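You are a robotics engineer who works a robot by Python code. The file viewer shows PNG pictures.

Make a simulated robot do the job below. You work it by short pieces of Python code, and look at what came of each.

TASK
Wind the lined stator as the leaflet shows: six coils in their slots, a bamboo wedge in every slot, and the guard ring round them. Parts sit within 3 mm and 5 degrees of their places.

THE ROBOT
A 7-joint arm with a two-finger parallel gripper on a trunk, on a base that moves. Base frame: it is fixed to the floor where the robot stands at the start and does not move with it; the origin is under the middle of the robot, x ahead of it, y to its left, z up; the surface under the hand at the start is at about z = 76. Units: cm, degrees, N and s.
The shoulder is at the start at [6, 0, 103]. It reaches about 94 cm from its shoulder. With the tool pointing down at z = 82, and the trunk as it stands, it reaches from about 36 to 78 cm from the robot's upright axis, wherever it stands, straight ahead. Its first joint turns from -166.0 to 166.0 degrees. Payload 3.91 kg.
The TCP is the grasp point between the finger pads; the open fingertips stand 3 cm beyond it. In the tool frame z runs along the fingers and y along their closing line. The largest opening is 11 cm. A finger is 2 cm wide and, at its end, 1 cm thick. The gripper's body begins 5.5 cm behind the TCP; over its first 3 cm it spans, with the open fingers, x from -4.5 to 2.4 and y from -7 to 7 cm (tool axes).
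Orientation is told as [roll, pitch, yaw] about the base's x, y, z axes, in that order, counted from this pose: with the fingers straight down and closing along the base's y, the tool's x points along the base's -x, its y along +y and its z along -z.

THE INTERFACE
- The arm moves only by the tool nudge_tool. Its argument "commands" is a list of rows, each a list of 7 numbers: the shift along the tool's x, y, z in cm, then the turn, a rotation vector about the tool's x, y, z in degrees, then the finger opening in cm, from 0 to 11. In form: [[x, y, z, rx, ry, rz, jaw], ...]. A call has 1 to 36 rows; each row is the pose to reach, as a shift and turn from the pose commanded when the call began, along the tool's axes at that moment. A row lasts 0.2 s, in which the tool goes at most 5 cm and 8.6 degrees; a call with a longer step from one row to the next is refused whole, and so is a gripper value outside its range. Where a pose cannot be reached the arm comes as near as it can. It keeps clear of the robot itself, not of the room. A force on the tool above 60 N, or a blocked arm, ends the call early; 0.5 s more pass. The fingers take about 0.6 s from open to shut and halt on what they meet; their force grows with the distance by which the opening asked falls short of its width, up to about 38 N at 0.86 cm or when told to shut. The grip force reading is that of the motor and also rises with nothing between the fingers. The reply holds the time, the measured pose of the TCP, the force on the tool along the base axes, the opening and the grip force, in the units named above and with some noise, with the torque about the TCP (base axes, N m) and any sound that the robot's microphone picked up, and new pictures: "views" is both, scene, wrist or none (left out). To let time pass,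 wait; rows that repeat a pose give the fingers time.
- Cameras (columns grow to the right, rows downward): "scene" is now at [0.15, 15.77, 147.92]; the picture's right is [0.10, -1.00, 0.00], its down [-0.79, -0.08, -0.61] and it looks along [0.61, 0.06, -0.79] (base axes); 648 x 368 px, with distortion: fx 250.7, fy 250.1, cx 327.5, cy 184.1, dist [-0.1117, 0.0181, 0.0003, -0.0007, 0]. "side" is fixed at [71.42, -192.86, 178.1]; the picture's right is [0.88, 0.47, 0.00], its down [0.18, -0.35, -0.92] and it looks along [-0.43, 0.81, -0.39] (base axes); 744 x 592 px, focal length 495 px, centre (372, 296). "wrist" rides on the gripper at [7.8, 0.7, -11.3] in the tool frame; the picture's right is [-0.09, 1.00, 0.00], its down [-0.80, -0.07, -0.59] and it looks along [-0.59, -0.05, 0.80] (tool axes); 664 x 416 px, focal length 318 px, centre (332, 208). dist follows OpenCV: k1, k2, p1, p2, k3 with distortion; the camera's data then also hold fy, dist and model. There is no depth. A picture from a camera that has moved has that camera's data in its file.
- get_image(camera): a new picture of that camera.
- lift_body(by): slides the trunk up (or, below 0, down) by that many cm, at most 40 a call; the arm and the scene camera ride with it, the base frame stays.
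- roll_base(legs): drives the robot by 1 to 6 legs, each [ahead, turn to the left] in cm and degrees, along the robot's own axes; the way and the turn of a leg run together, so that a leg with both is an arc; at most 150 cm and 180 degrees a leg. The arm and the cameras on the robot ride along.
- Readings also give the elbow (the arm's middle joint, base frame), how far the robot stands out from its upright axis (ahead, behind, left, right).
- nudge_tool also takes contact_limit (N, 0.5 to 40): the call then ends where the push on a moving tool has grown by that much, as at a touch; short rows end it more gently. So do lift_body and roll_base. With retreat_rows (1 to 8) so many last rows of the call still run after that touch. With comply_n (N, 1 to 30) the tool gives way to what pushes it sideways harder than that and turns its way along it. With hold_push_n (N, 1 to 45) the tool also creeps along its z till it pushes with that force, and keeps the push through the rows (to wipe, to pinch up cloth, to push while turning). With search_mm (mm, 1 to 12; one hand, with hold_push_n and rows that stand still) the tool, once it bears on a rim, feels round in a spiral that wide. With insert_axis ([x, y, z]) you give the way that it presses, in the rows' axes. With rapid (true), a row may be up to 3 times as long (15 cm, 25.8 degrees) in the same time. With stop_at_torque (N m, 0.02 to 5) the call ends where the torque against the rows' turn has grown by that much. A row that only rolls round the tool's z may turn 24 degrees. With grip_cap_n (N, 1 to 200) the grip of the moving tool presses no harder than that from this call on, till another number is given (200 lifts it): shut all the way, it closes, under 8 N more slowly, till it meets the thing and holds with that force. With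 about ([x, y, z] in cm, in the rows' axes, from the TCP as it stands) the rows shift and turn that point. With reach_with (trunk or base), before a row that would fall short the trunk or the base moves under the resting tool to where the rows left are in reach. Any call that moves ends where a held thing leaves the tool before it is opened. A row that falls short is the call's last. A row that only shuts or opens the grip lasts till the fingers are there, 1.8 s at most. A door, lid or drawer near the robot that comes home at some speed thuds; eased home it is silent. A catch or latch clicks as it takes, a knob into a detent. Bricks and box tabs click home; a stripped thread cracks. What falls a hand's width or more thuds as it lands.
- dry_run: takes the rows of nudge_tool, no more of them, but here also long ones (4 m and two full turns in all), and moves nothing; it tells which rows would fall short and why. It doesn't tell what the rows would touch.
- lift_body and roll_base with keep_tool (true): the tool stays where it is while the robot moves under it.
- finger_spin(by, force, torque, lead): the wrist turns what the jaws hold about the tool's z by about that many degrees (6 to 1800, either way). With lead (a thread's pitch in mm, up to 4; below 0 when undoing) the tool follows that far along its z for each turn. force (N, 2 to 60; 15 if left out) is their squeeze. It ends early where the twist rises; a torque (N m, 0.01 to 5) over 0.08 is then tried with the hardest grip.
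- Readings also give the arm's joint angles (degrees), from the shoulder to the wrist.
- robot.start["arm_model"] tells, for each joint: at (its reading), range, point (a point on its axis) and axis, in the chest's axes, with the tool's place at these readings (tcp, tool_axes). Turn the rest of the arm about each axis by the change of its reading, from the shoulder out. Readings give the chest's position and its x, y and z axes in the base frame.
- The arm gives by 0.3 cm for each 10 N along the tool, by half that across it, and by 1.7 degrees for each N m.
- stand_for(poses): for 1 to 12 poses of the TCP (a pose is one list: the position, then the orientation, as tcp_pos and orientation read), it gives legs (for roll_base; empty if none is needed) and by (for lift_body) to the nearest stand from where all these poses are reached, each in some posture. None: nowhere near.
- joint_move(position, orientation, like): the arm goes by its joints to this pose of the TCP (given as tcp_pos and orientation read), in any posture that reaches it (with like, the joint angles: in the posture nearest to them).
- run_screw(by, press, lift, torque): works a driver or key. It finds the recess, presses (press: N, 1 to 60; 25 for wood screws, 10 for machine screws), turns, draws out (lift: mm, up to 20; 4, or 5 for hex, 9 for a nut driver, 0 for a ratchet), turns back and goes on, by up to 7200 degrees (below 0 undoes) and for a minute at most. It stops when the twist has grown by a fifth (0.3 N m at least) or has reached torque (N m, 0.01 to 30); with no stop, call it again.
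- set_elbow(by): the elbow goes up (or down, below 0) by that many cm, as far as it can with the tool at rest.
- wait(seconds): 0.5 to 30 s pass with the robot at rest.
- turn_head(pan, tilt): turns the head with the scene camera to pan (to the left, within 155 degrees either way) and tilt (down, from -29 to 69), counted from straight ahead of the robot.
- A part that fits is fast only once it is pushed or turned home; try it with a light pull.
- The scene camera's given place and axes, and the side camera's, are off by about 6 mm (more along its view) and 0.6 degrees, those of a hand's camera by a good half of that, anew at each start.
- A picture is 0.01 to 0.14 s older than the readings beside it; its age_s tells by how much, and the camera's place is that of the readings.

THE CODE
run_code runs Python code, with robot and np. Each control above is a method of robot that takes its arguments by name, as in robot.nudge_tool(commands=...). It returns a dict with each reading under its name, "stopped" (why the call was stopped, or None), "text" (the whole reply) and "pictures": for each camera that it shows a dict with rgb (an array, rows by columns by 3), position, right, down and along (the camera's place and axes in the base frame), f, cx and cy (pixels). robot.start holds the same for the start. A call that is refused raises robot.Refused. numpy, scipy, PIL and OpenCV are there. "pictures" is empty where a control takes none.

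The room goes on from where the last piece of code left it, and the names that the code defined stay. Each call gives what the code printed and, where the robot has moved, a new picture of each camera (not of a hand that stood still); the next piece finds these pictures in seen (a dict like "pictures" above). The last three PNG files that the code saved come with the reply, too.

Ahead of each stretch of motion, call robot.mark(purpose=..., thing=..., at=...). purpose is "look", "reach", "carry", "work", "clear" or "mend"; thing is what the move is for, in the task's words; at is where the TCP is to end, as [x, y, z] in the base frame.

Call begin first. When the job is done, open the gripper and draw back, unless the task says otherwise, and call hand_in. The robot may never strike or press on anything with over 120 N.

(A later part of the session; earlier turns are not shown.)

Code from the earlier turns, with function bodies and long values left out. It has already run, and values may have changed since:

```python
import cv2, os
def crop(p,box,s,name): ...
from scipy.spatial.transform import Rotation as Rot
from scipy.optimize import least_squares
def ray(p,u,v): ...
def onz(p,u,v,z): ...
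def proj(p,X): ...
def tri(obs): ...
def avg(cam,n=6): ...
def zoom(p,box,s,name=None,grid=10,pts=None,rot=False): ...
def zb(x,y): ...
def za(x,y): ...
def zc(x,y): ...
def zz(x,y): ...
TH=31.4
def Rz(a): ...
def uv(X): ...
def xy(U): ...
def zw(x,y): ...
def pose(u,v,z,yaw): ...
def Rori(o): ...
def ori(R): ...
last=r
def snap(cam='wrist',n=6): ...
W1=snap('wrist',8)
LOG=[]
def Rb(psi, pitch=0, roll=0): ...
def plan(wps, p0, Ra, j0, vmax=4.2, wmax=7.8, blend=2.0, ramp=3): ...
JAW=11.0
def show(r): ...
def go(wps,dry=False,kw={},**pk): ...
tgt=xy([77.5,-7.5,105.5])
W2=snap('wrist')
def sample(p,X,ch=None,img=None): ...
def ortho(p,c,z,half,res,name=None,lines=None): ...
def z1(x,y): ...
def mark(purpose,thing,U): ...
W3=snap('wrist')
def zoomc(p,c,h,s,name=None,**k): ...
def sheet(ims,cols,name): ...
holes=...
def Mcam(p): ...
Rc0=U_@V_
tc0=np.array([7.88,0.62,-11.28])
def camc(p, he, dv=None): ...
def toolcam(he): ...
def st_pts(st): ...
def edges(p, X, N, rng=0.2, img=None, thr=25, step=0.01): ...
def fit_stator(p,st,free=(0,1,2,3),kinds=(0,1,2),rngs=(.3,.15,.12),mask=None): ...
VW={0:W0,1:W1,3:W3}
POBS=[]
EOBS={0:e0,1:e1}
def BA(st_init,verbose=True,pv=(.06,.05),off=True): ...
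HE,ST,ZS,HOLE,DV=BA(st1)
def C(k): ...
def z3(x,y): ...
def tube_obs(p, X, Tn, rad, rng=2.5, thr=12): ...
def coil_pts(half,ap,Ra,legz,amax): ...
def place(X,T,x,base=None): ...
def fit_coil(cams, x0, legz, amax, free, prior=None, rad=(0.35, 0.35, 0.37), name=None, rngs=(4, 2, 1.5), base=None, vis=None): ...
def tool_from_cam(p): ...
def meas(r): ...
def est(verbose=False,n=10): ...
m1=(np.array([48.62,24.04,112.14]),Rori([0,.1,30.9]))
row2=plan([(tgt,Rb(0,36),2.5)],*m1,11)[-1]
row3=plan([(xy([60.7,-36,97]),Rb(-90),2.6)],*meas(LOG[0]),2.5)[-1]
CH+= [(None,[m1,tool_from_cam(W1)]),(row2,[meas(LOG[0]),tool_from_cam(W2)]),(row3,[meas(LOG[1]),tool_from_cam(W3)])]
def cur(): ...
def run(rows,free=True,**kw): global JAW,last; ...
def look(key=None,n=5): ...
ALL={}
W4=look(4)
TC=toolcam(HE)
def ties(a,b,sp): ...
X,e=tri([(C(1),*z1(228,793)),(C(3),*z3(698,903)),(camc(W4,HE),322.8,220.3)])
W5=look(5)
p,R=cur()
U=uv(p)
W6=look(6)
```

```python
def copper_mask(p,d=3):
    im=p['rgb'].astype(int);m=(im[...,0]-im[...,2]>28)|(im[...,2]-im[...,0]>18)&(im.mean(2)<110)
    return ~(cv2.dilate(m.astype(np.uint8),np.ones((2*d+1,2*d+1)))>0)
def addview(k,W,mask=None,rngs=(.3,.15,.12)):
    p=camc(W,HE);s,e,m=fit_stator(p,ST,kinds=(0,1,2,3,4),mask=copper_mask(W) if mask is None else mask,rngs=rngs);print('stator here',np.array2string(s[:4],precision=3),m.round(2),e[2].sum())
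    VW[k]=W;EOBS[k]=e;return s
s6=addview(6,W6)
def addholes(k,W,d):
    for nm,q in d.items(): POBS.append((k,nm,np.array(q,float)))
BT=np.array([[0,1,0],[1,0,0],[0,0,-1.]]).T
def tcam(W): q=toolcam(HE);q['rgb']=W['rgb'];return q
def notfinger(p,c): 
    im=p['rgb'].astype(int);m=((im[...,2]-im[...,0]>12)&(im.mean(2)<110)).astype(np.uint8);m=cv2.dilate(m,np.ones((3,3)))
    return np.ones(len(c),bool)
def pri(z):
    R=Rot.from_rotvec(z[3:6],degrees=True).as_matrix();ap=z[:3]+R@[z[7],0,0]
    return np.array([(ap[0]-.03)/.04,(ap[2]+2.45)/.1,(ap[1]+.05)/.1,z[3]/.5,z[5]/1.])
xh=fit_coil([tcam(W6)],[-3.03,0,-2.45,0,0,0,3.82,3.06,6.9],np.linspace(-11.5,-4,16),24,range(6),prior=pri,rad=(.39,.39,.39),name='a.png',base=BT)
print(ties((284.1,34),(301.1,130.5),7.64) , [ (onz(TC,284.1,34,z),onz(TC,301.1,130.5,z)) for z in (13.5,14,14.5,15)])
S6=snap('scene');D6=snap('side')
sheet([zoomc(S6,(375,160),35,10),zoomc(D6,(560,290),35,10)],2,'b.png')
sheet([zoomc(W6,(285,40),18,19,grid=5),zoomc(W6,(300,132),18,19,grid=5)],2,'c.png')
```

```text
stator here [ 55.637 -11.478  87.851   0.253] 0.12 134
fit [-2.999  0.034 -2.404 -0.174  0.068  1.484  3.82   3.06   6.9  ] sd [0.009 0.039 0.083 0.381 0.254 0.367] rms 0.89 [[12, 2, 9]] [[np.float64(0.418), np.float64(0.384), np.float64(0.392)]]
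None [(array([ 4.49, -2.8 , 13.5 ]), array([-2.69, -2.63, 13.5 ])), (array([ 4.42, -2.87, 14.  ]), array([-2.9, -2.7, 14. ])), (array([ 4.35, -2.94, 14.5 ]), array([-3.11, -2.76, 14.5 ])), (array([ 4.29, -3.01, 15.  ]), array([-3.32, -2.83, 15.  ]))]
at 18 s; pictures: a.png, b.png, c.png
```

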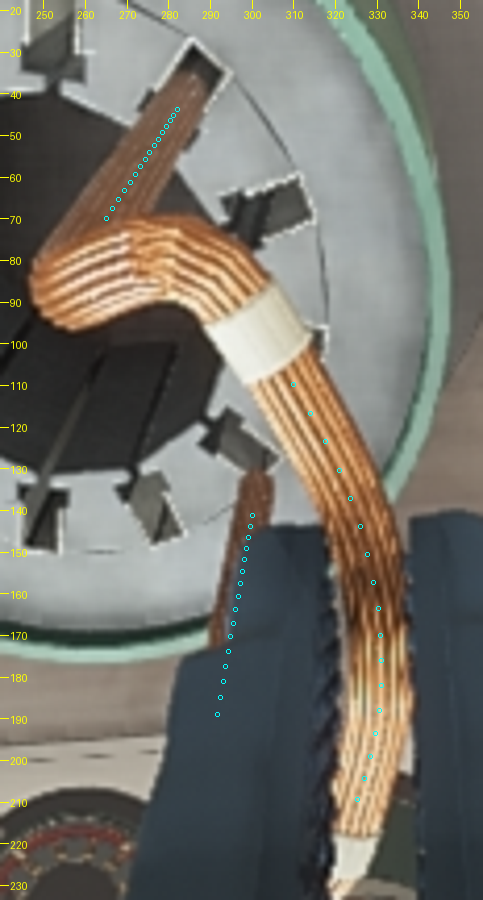

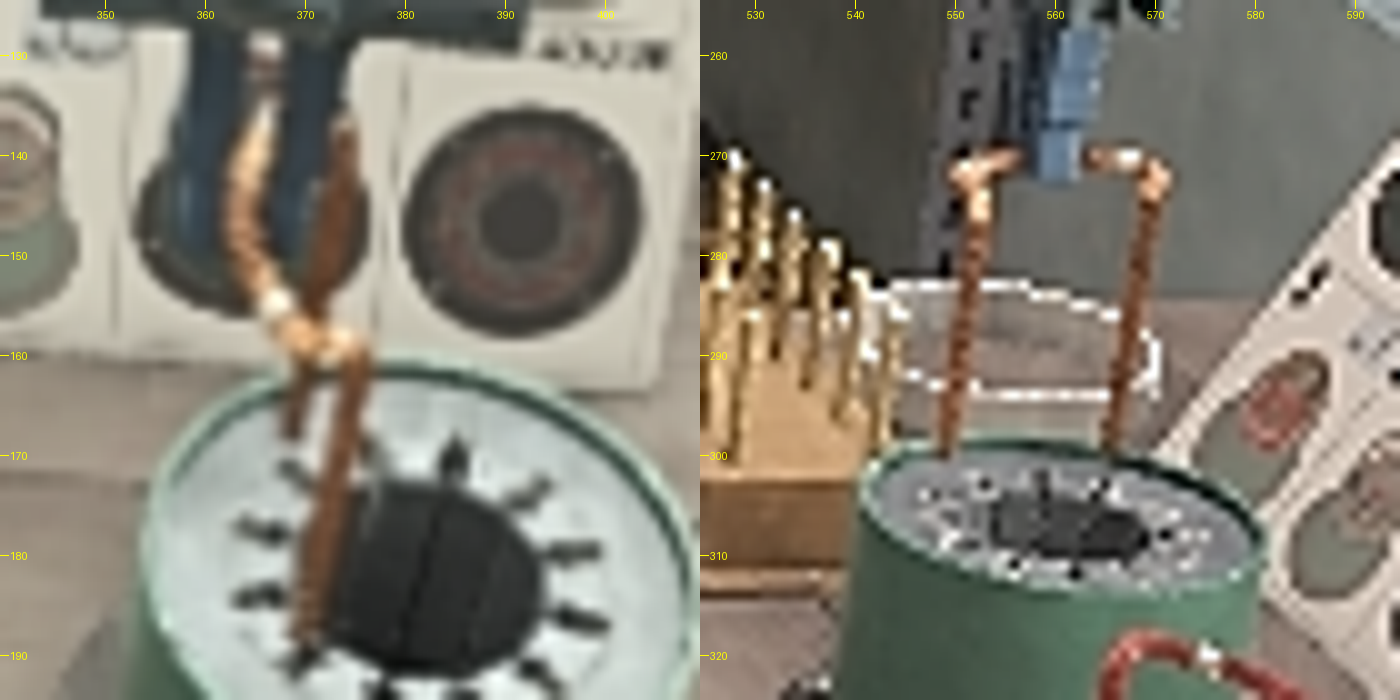

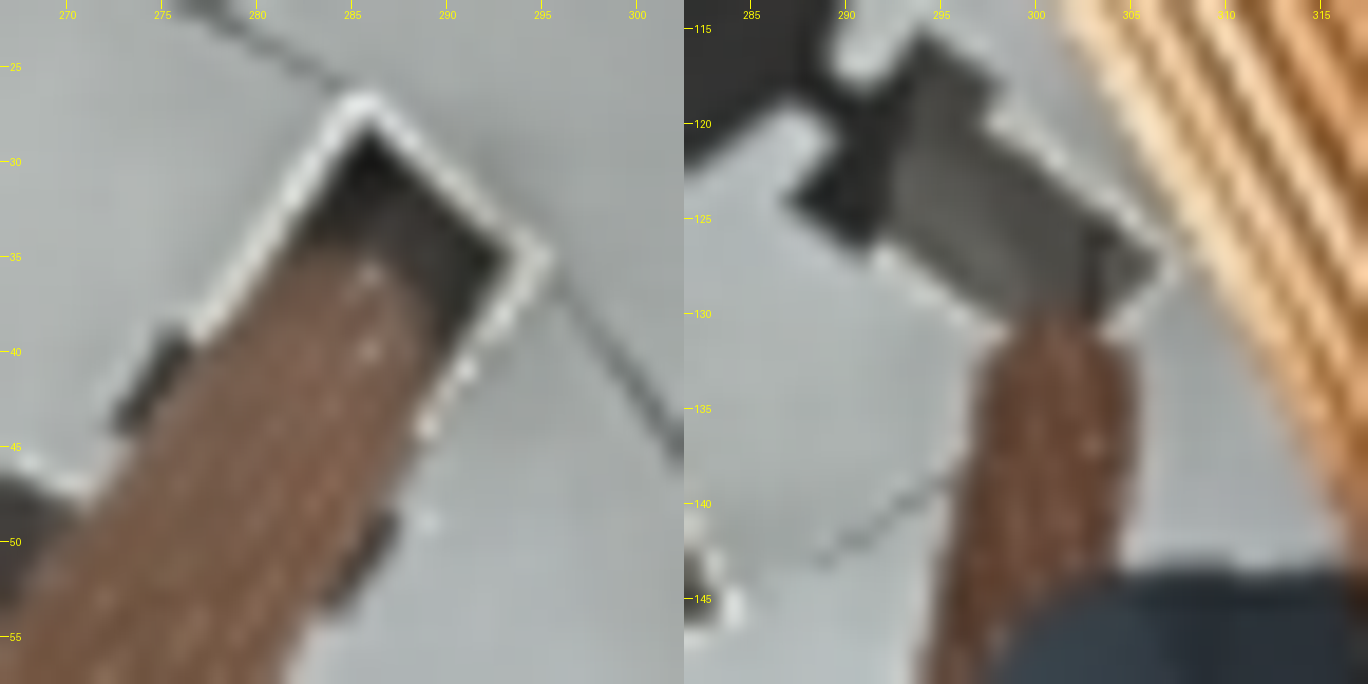

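```python
def tips(a,b,sp):
    TC=toolcam(HE)
    for z in np.arange(8,20,.005):
        A=onz(TC,*a,z);B=onz(TC,*b,z)
        if np.linalg.norm(A-B)>=sp: return A,B
A,B=tips((283.7,39.6),(301.0,134.0),7.64);print(A,B)
def to_tool(W,X):
    p,R=tool_from_cam(W);return (np.atleast_2d(X)-p)@R
def slot(st,ang,r): a=np.radians(ang+st[3]);return xy([st[0]+r*np.cos(a),st[1]+r*np.sin(a),st[2]])
print(to_tool(W6,[slot(s6,135,5.4),slot(s6,45,5.4)]))
print(to_tool(W6,xy(s6[:3])), 'tool from cam',uv(tool_from_cam(W6)[0]),ori(tool_from_cam(W6)[1]),'cmd',uv(cur()[0]),ori(cur()[1]))
X,T,K=coil_pts(*xh[6:9],[-12],24);print(place(X,T,xh,BT)[0][:2])
HE,ST,ZS,HOLE,DV=BA(ST)
ortho(camc(W6,HE,DV[6]),ST[:2],ST[2],6.5,0.01,'a.png')
```

```text
[ 3.88 -3.14 15.27] [-3.76 -2.92 15.27]
[[ 3.77 -3.19 17.17]
 [-3.86 -3.18 17.18]]
[[-0.05 -7.   17.18]] tool from cam [ 55.55  -4.45 105.02] [-0.1  -0.06 31.57] cmd [ 55.6   -4.63 105.  ] [-0.02 -0.01 31.58]
[[ 3.82 -3.11 14.42]
 [-3.82 -2.91 14.39]]
cost 22.165760276283002 he [-0.407  0.331 -0.085  0.121  0.183 -0.252] [0.107 0.113 0.122 0.038 0.085 0.094]
st [ 55.611 -11.507  87.82    0.22    3.899   4.277   0.589   4.6     0.401   5.903] [0.083 0.054 0.181 0.16 ]
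zs 81.2403849658569 0.14386314858893795 fg [1.   3.01 0.06]
{'redL': [48.62, -31.31], 'redR': [48.66, -41.74], 'lowL': [58.62, -32.67], 'lowR': [58.64, -40.31], 'red2L': [58.67, -46.27], 'or2L': [68.6, -31.24], 'or2R': [68.64, -41.67], 'low2L': [68.64, -47.63]}
[[ 0.049 -0.019  0.026 -0.004  0.042  0.019]
 [-0.039 -0.027  0.027  0.015 -0.019  0.031]
 [ 0.011 -0.001 -0.031 -0.014 -0.001 -0.043]
 [-0.014 -0.003 -0.012  0.004 -0.022 -0.006]]
finger res [ 0.51 -0.18 -0.84  0.41  0.03 -0.16  0.51  0.11]
at 18 s; pictures: a.png
```

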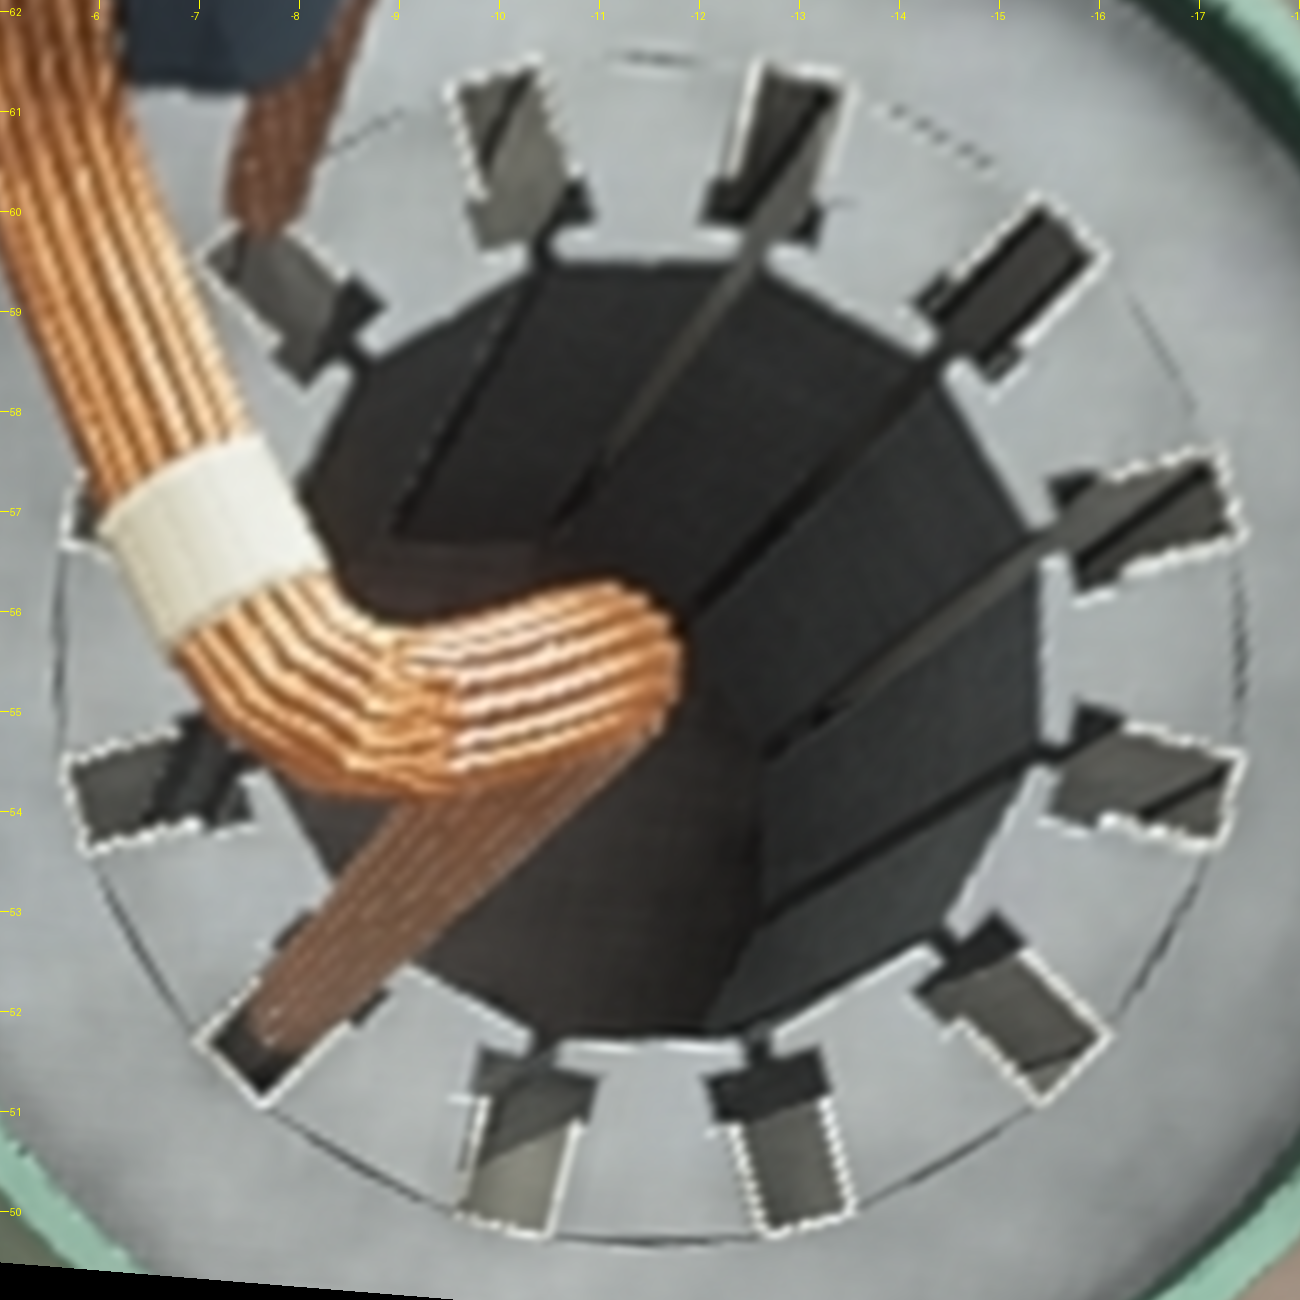

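```python
def align_row(A,B,SA,SB,dz):
    a=np.arctan2(*(SA-SB)[1::-1])-np.arctan2(*(A-B)[1::-1]);a=(np.degrees(a)+180)%360-180
    t=(SA+SB)/2-Rz(a)@((A+B)/2);return [float(t[0]),float(t[1]),float(dz),0,0,float(a),0]
SA,SB=to_tool(W6,[slot(s6,135,5.4),slot(s6,45,5.4)])
row=align_row(A,B,SA,SB,1.25);print(row)
run([[v*f for v in row] for f in (.6,1)])
W7=look(7)
s7=fit_stator(camc(W7,HE),ST,kinds=(0,1,2,3,4),mask=copper_mask(W7))[0];print(s7[:4])
print(to_tool(W7,[slot(s7,135,5.4),slot(s7,45,5.4)]),A,B)
sheet([zoomc(W7,(285,40),18,19,grid=5,pts=[(283.7,39.6)]),zoomc(W7,(300,132),18,19,grid=5,pts=[(301,134)])],2,'c.png')
```

```text
[-0.1904979673466694, -0.1564553693304882, 1.25, 0, 0, 1.5534763249640662, 0]
t 18.2 uvz [ 55.86  -4.59 103.73] rpy 0.0 -0.2 psi -1.2 F [-0.36  0.57 -0.3 ] T [ 0.05  0.   -0.02] w 0.88 38.1 stop None
  > joints allow a turn about the tool's z of: [220.0, -190.0]
[ 55.63 -11.44  87.89   0.29]
[[ 3.91 -3.14 15.88]
 [-3.73 -2.96 15.89]] [ 3.88 -3.14 15.27] [-3.76 -2.92 15.27]
at 18 s; pictures: scene, wrist, side, c.png
```

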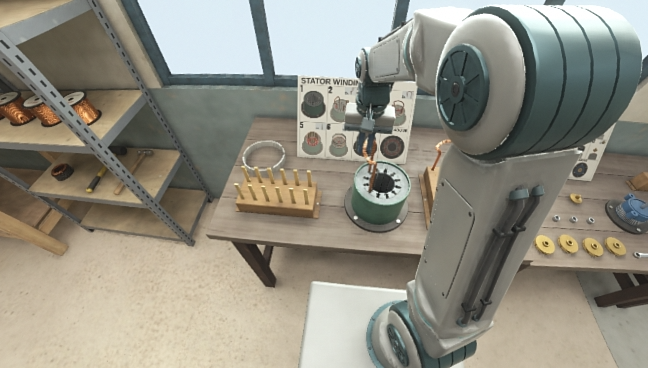

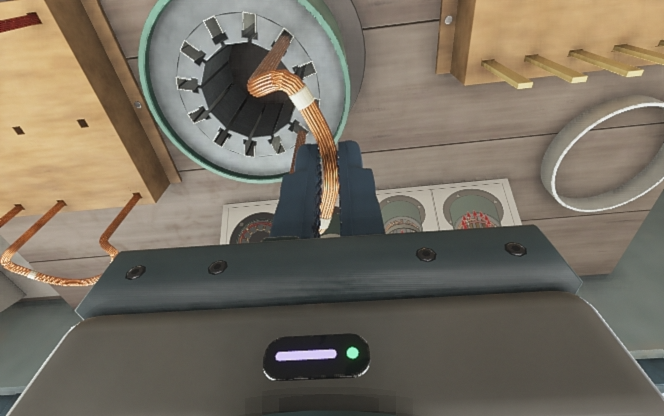

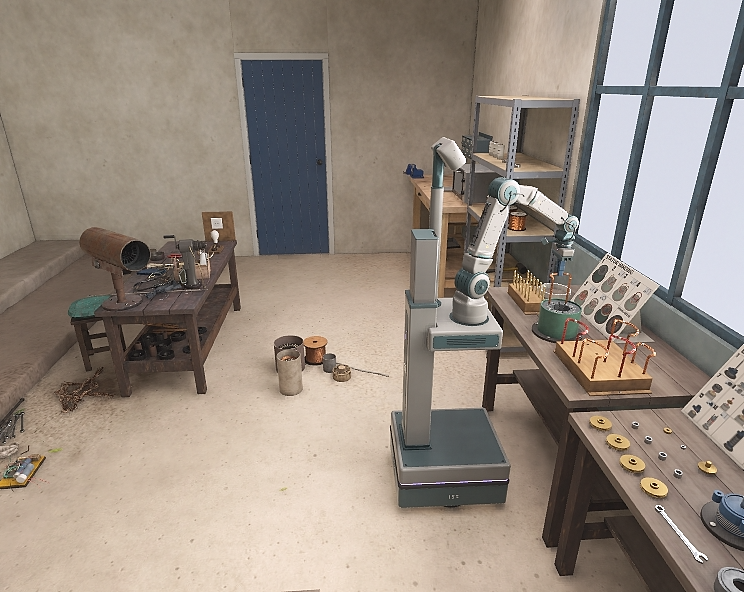

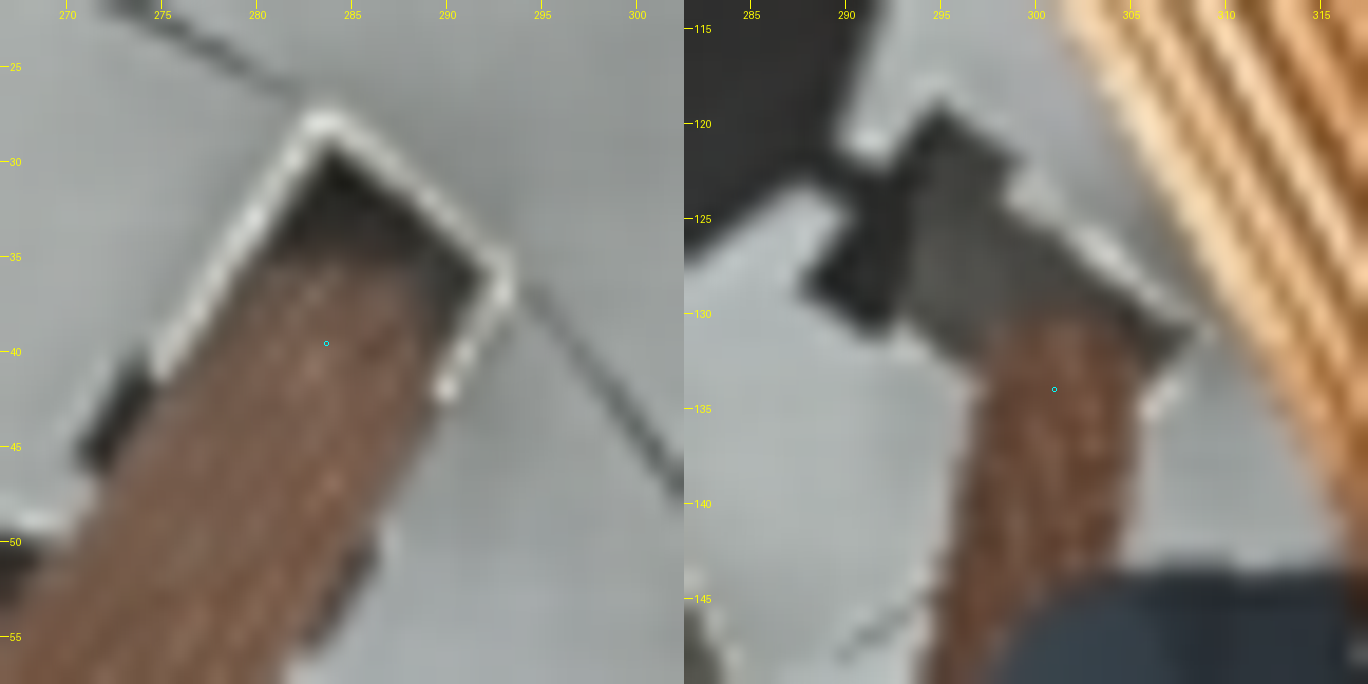

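```python
def descend(segs,dx=0,dy=0,jaw=0,limit=6,**kw):
    zs=[];z=0
    for d,st in segs:
        n=max(1,int(round(abs(d)/st)));zs+=list(z+d*np.arange(1,n+1)/n);z+=d
    assert len(zs)<=36,len(zs)
    p,R=cur();dn=R.T@np.array([0,0,-1.])
    return run([[float(dx+dn[0]*z),float(dy+dn[1]*z),float(z),0,0,0,jaw] for z in zs],contact_limit=limit,**kw)
r=descend([(1.2,.25),(9,.5),(2.0,.17)],dx=.02,dy=-.02)
W8=look(8)
zoom(W8,(120,0,450,240),4,'a.png')
```

```text
t 25.3 uvz [55.74 -4.89 92.31] rpy -0.1 -0.3 psi -1.2 F [ 0.45 -0.04 -0.2 ] T [ 0.02 -0.03 -0.03] w 0.88 38.0 stop stopped in row 33: the force on the tool changed by as much as was asked; the commanded pose now lies on the row's line, as far along as the tool got
  > joints allow a turn about the tool's z of: [210.0, -240.0]
  > stopped in row 33: the force on the tool changed by as much as was asked; the commanded pose now lies on the row's line, as far along as the tool got
at 25 s; pictures: scene, wrist, side, a.png
```

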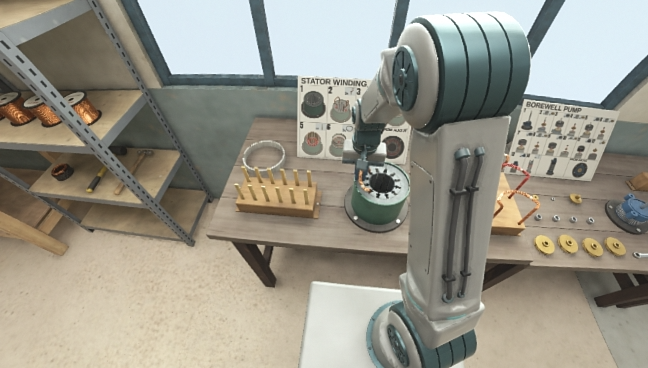

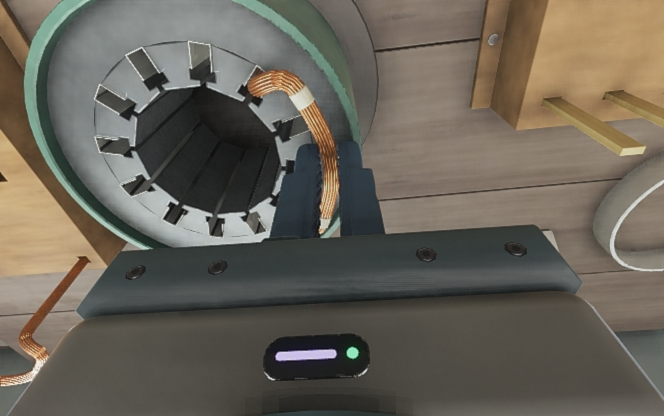

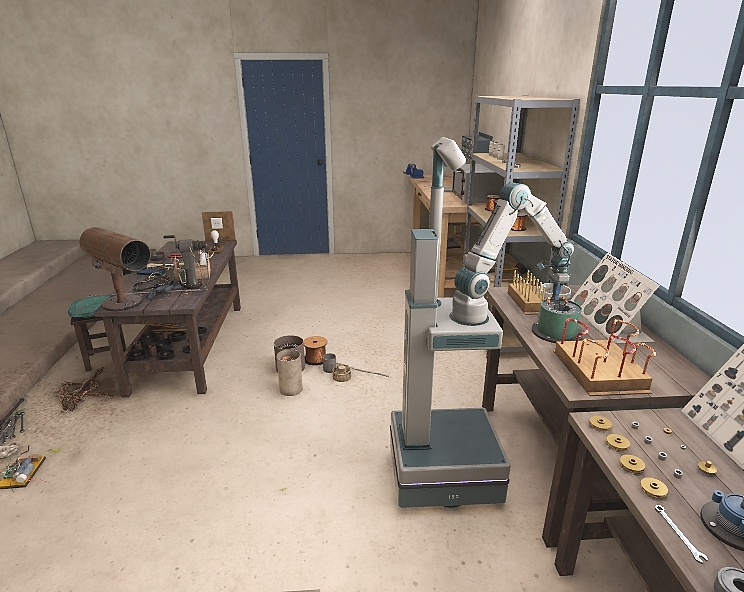

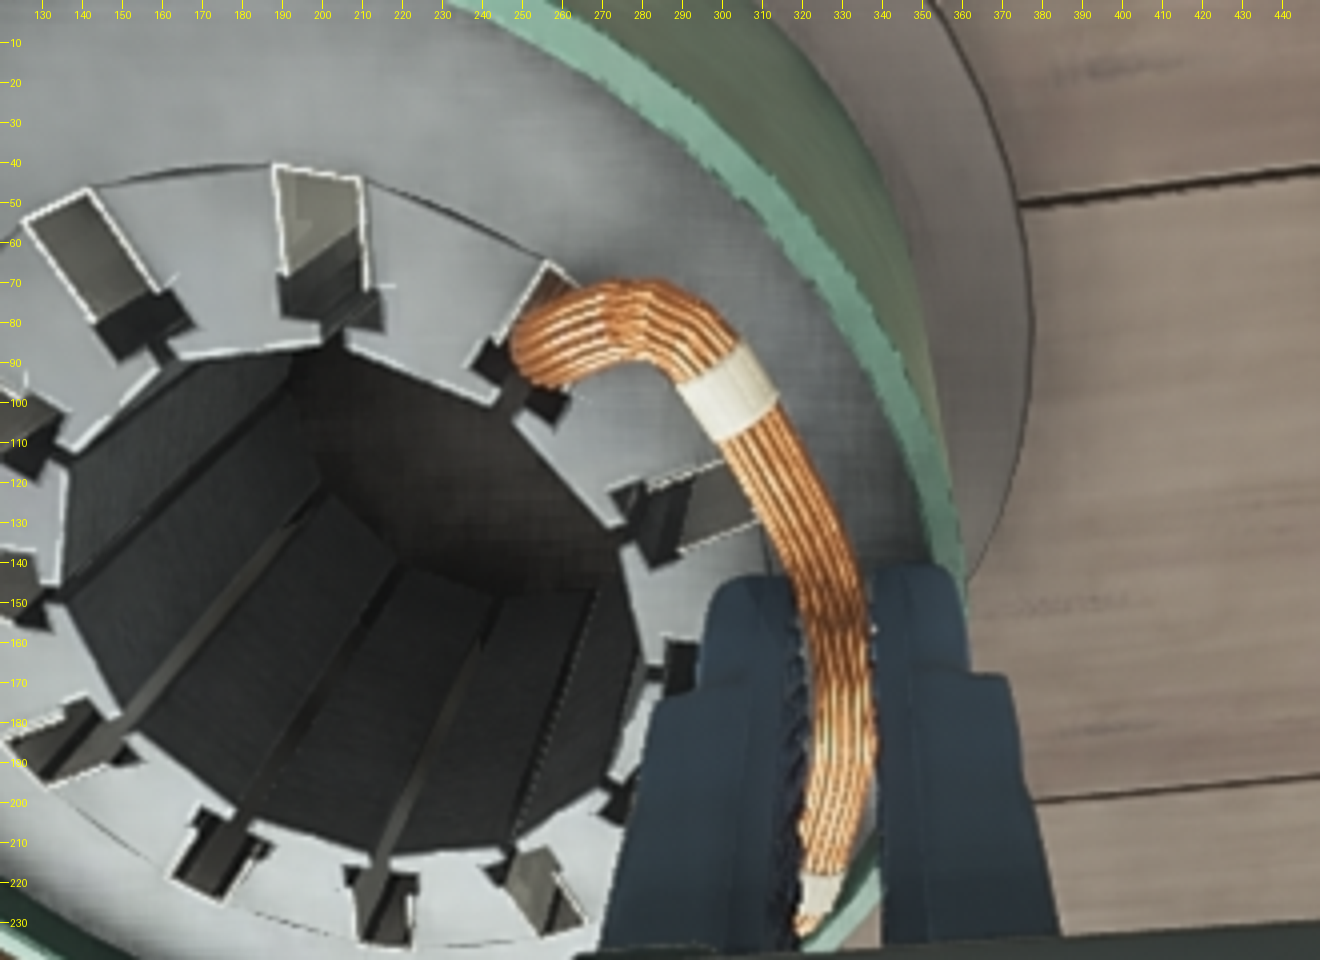

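```python
s8=addview(8,W8,rngs=(.25,.12,.1))
HE,ST,ZS,HOLE,DV=BA(ST)
c8=C(8)
pts=[]
for z in (76.65,):
    for k in range(12): s=ST.copy();s[2]=z;pts.append(slot(s,15+30*k,4.03))
zoom(W8,(120,30,330,240),5.5,'a.png',pts=proj(c8,pts))
print(to_tool(W8,[slot(s8,135,5.4),slot(s8,45,5.4)]))
```

```text
stator here [ 55.572 -11.542  87.915   0.209] 0.19 147
cost 34.341247012859554 he [-0.433  0.349 -0.092  0.115  0.169 -0.26 ] [0.086 0.101 0.115 0.034 0.078 0.091]
st [ 55.567 -11.495  87.94    0.234   3.889   4.256   0.592   4.6     0.404   5.892] [0.066 0.042 0.134 0.146]
zs 81.27337090776783 0.13738473078768493 fg [1.   3.01 0.06]
{'redL': [48.62, -31.3], 'redR': [48.67, -41.72], 'lowL': [58.61, -32.65], 'lowR': [58.64, -40.29], 'red2L': [58.67, -46.24], 'or2L': [68.58, -31.23], 'or2R': [68.63, -41.65], 'low2L': [68.63, -47.6]}
[[ 0.05  -0.017  0.015  0.     0.048  0.022]
 [-0.048 -0.027  0.037  0.013 -0.035  0.027]
 [ 0.01   0.003 -0.032 -0.02  -0.001 -0.036]
 [-0.026 -0.005 -0.014 -0.001 -0.037  0.008]
 [ 0.025 -0.001  0.006  0.008  0.025 -0.021]]
finger res [ 0.52 -0.18 -0.82  0.41  0.04 -0.18  0.51  0.13]
[[ 3.85 -3.06  4.41]
 [-3.78 -2.87  4.43]]
at 25 s; pictures: a.png
```

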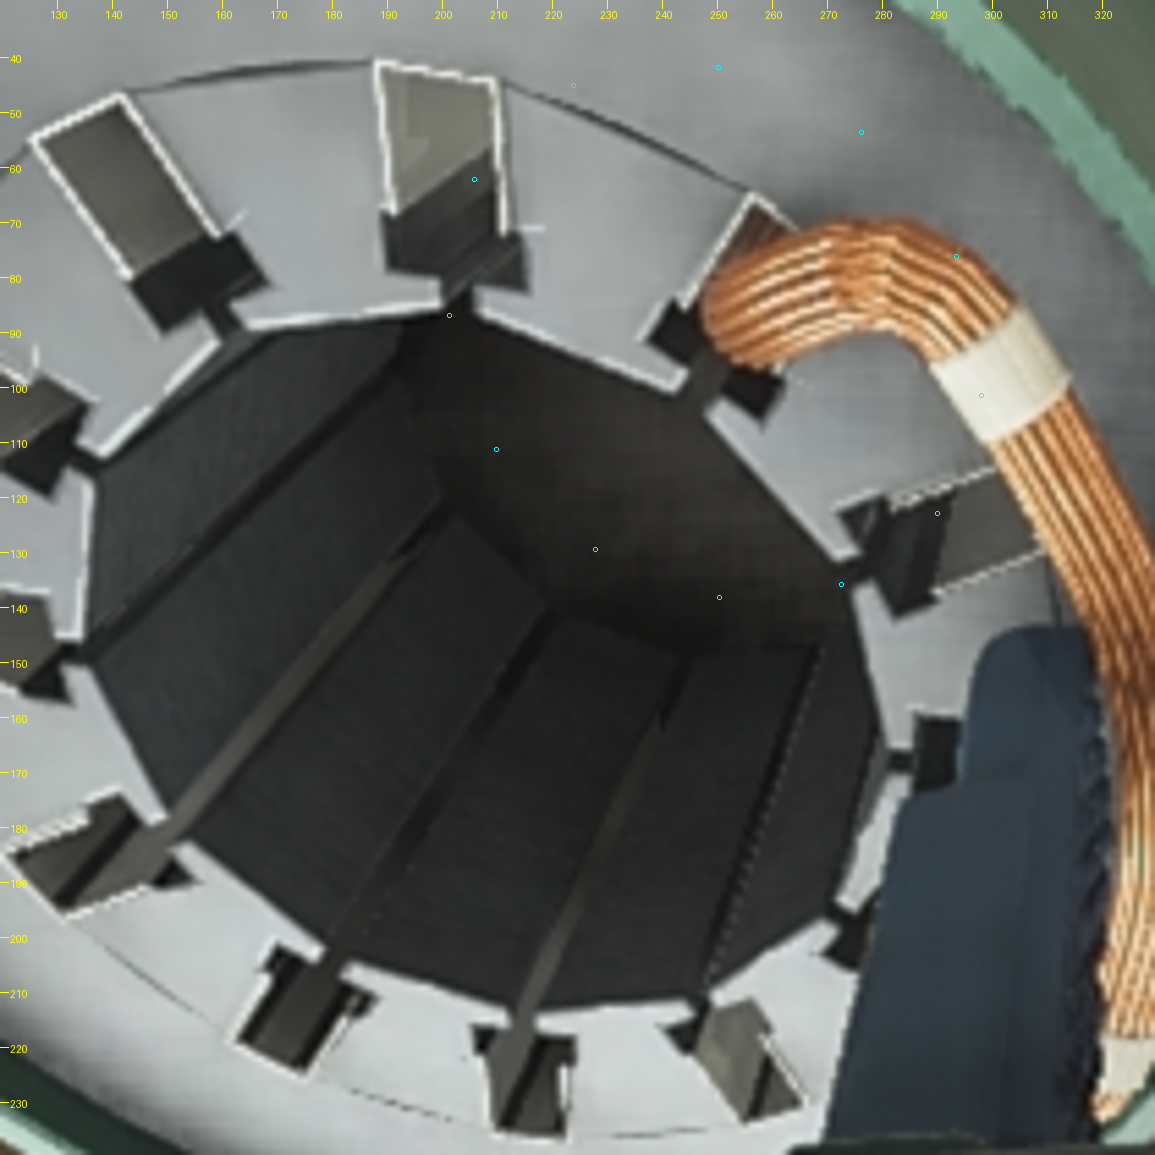

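```python
def circ_fit(views,c,z,r,angs,sign,free=(2,3),img=None,rngs=(.5,.25,.15),thr=10):
    x=np.array([c[0],c[1],z,r],float);free=list(free)
    def pts(x,a):
        a=np.radians(a);e=np.c_[np.cos(a),np.sin(a),0*a];return (e*x[3]+x[:3])@Rz(TH).T,e@Rz(TH).T
    for rng in rngs:
        O=[]
        for p,a in zip(views,angs):
            X,N=pts(x,a);O.append(edges(p,X,N*sign,rng,thr=thr,img=None if img is None else img(p)))
        def f(y):
            z=x.copy();z[free]=y
            return np.concatenate([((proj(p,pts(z,a)[0])-q)*n).sum(1)[ok] for p,a,(q,n,ok) in zip(views,angs,O)])
        r_=least_squares(f,x[free],loss='cauchy',f_scale=.4);x[free]=r_.x
    print(x,len(r_.fun),np.median(np.abs(r_.fun)).round(2));return x
green=lambda p:(p['rgb'][...,1].astype(float)-p['rgb'][...,0])*3
aa=np.arange(0,360,6.)
rim_o=circ_fit([C(0),C(1),C(6),C(8)],ST[:2],88.4,8.5,[aa]*4,-1,img=lambda p:p['rgb'][...,1].astype(float),rngs=(.3,.15))
rim_i=circ_fit([C(0),C(1),C(6),C(8)],ST[:2],88.4,8.15,[aa]*4,1,img=lambda p:p['rgb'][...,1].astype(float),rngs=(.3,.15))
ortho(C(0),ST[:2],76.7,13,0.025,'a.png',lines=[[(ST[0]+r*np.cos(a),ST[1]+r*np.sin(a)) for a in np.linspace(0,6.29,80)] for r in (8.5,11)])
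ortho(C(8),ST[:2],76.7,13,0.025,'b.png',lines=[[(ST[0]+r*np.cos(a),ST[1]+r*np.sin(a)) for a in np.linspace(0,6.29,80)] for r in (8.5,11)])
```

```text
[ 55.57 -11.5   88.72   8.48] 174 0.15
[ 55.57 -11.5   88.62   8.07] 180 0.31
at 25 s; pictures: a.png, b.png
```

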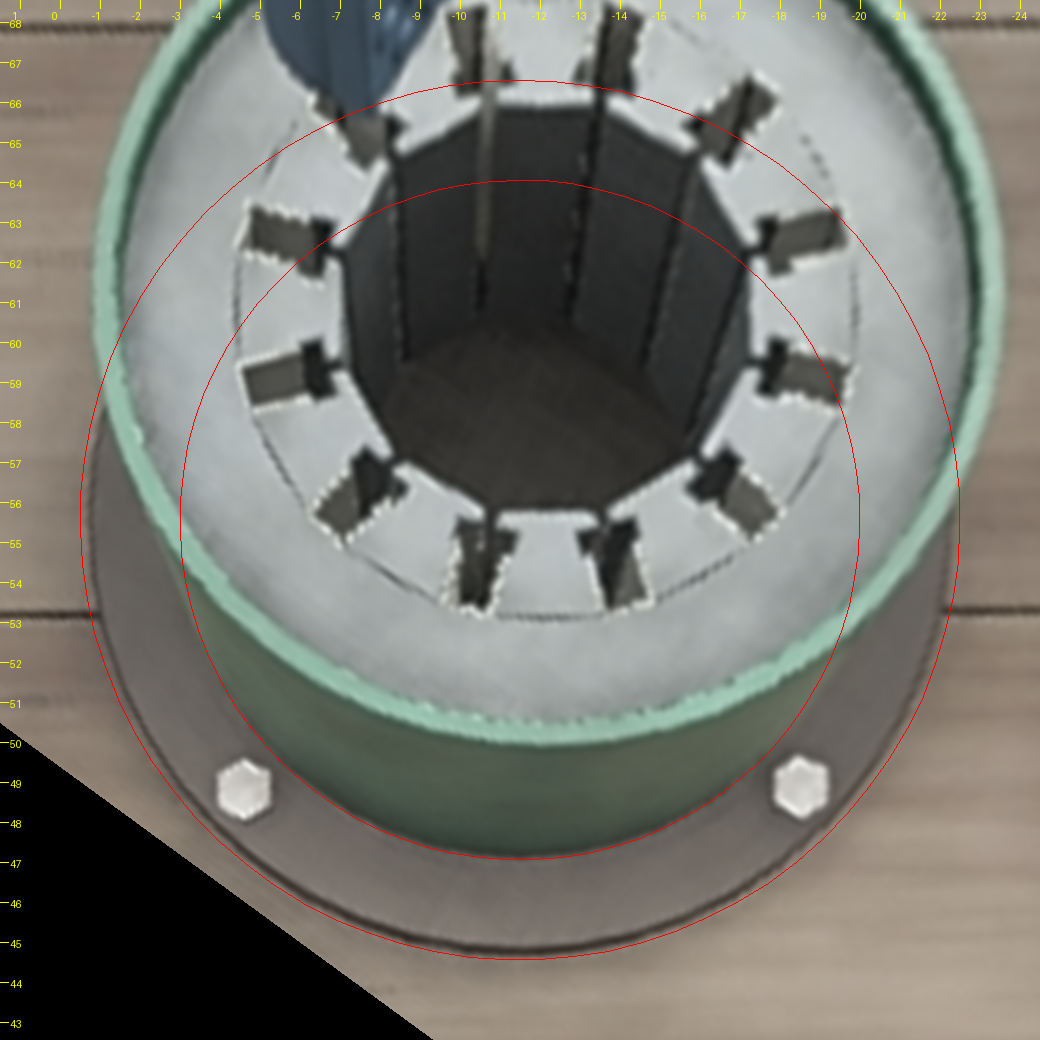

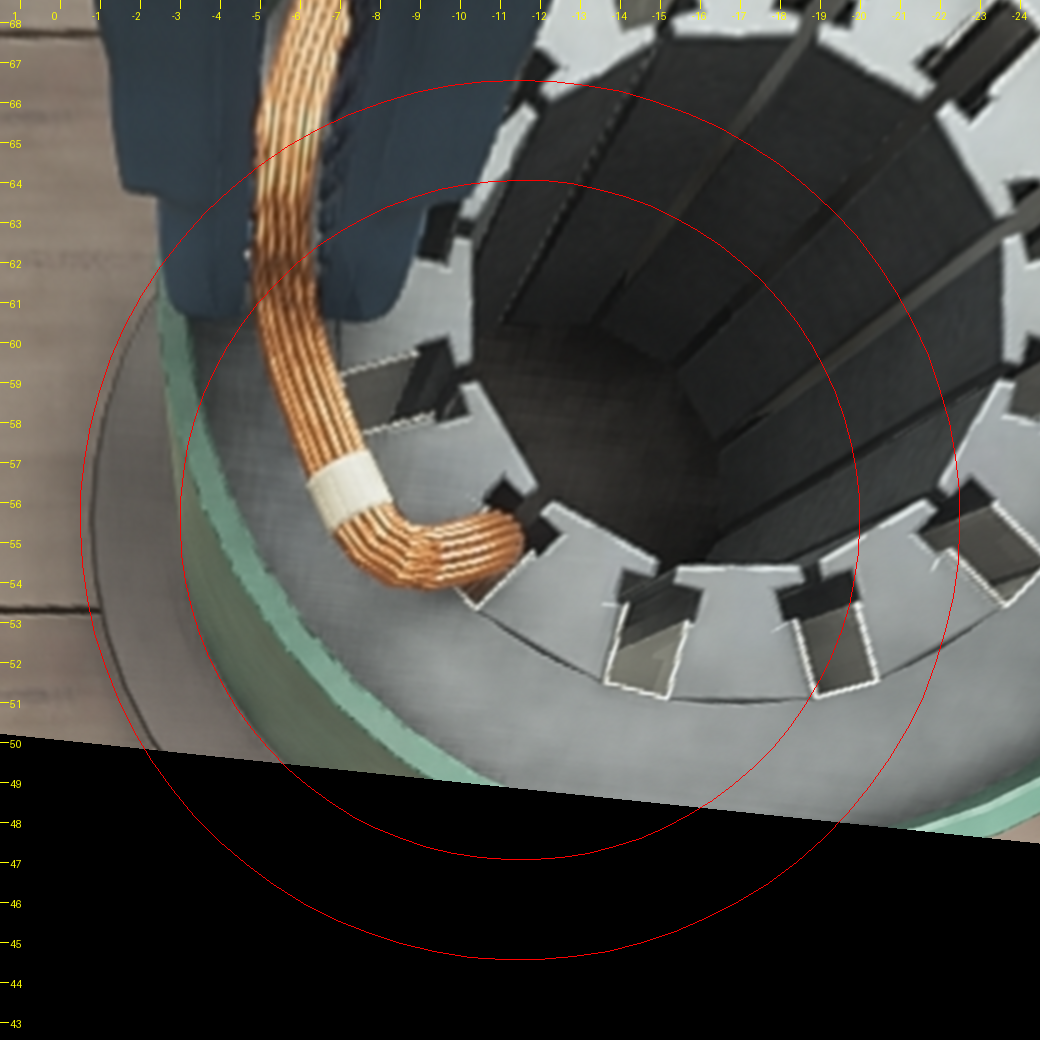

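```python
def release(w): return run([[0,0,0,0,0,0,w]],free=False)
mark('clear','first small coil',[55.75,-4.8,98])
release(2.2)
mark('reach','second small coil',[71.72,-51.42,91.65])
p,R=cur();U=uv(p)
wp=[(xy([U[0],U[1],97]),None,2.2),(xy([60,-18,100]),Rb(25),2.2),(xy([71.72,-51.42,99]),Rb(90),2.2),(xy([71.72,-51.42,96]),None,2.2)]
go(wp,dry=True)
go(wp)
W9=look(9)
zoom(W9,(200,0,480,240),5,'a.png')
```

```text
t 25.8 uvz [55.73 -4.87 92.3 ] rpy -0.1 -0.3 psi -1.2 F [ 0.67  0.53 -1.1 ] T [-0.02 -0.03 -0.01] w 2.17 0.1 stop None
  > mean force: [0.24, -0.38, 0.15]
  > joints allow a turn about the tool's z of: [210.0, -240.0]
16 every row is in reach
t 29.4 uvz [ 71.65 -51.16  95.81] rpy 0.4 -0.2 psi 90.1 F [-0.32  0.43 -0.3 ] T [-0.03  0.05  0.  ] w 2.17 0.0 stop None
  > joints allow a turn about the tool's z of: [310.0, -60.0]
at 29 s; pictures: scene, wrist, side, a.png
```

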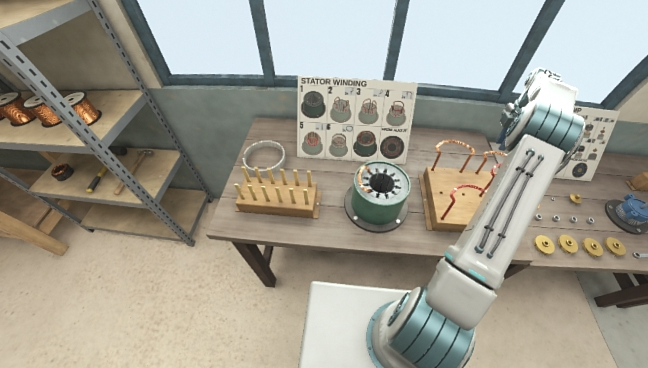

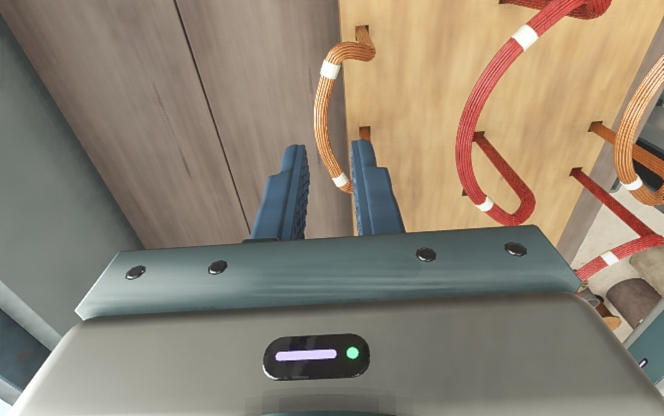

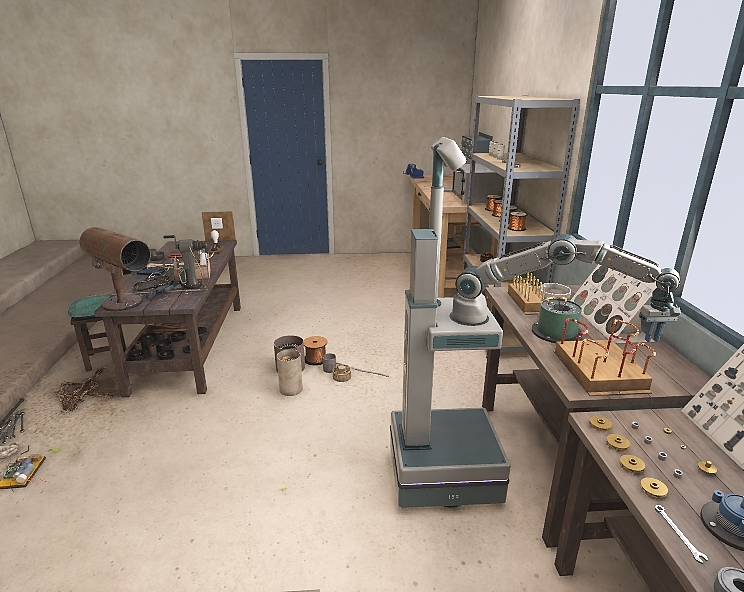

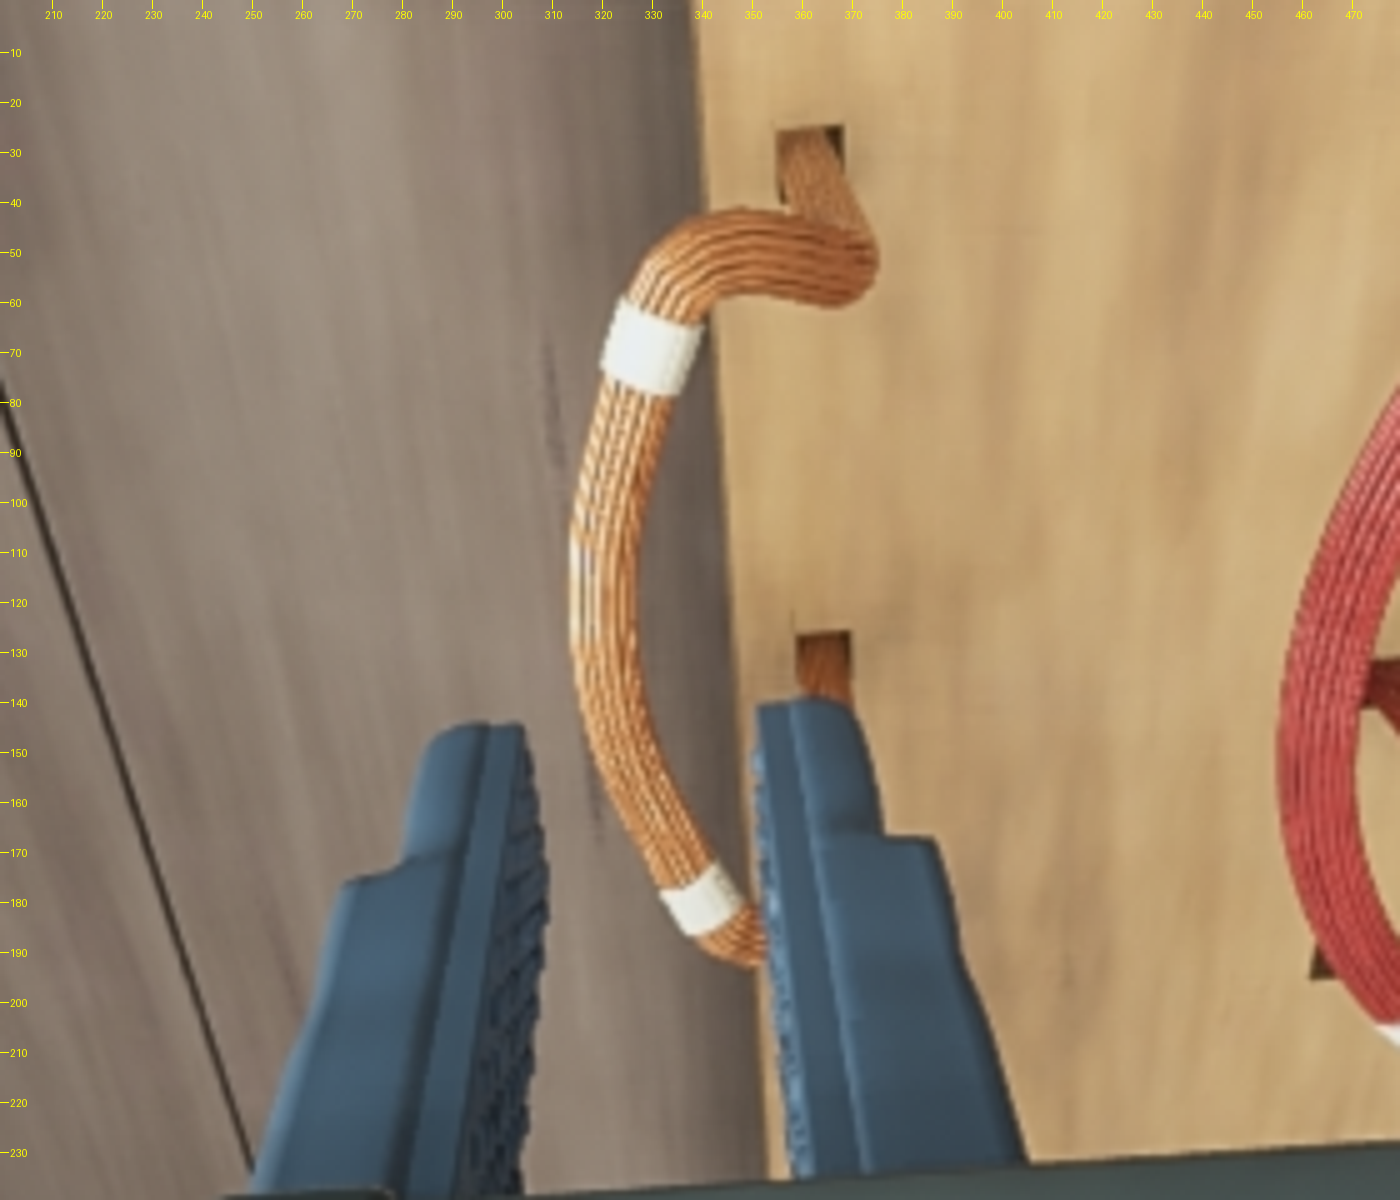

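```python
print(last['elbow'],last['joint angles'])
c9=camc(W9,HE)
def z9(x,y): return (200+x/5-.5,y/5-.5)
a,b=z9(652,346),z9(701,901)
for z in (89.2,89.35,89.5):
    A_,B_=uv(onz(c9,*a,z)),uv(onz(c9,*b,z));print(A_,B_,np.linalg.norm(A_-B_))
holes.update({'low2R':(68.63,-55.24),'orL':(48.68,-46.25),'red2R':(58.7,-56.66)})
HH={k:HOLE.get(k,holes[k]) for k in ['low2R','low2L','red2L','orL','redR','red2R']}
sheet([ortho(c9,h,ZS,1.5,0.009) for h in HH.values()],3,'a.png')
```

```text
[53.16, -6.7, 122.47] [31.5, 54.3, 1.0, 51.4, -0.9, 74.8, -121.1]
[ 71.1  -54.87  89.2 ] [ 71.07 -47.86  89.2 ] 7.010822378168686
[ 71.1  -54.9   89.35] [ 71.07 -47.95  89.35] 6.952659704239999
[ 71.1  -54.94  89.5 ] [ 71.07 -48.04  89.5 ] 6.8944970303113
at 29 s; pictures: a.png
```

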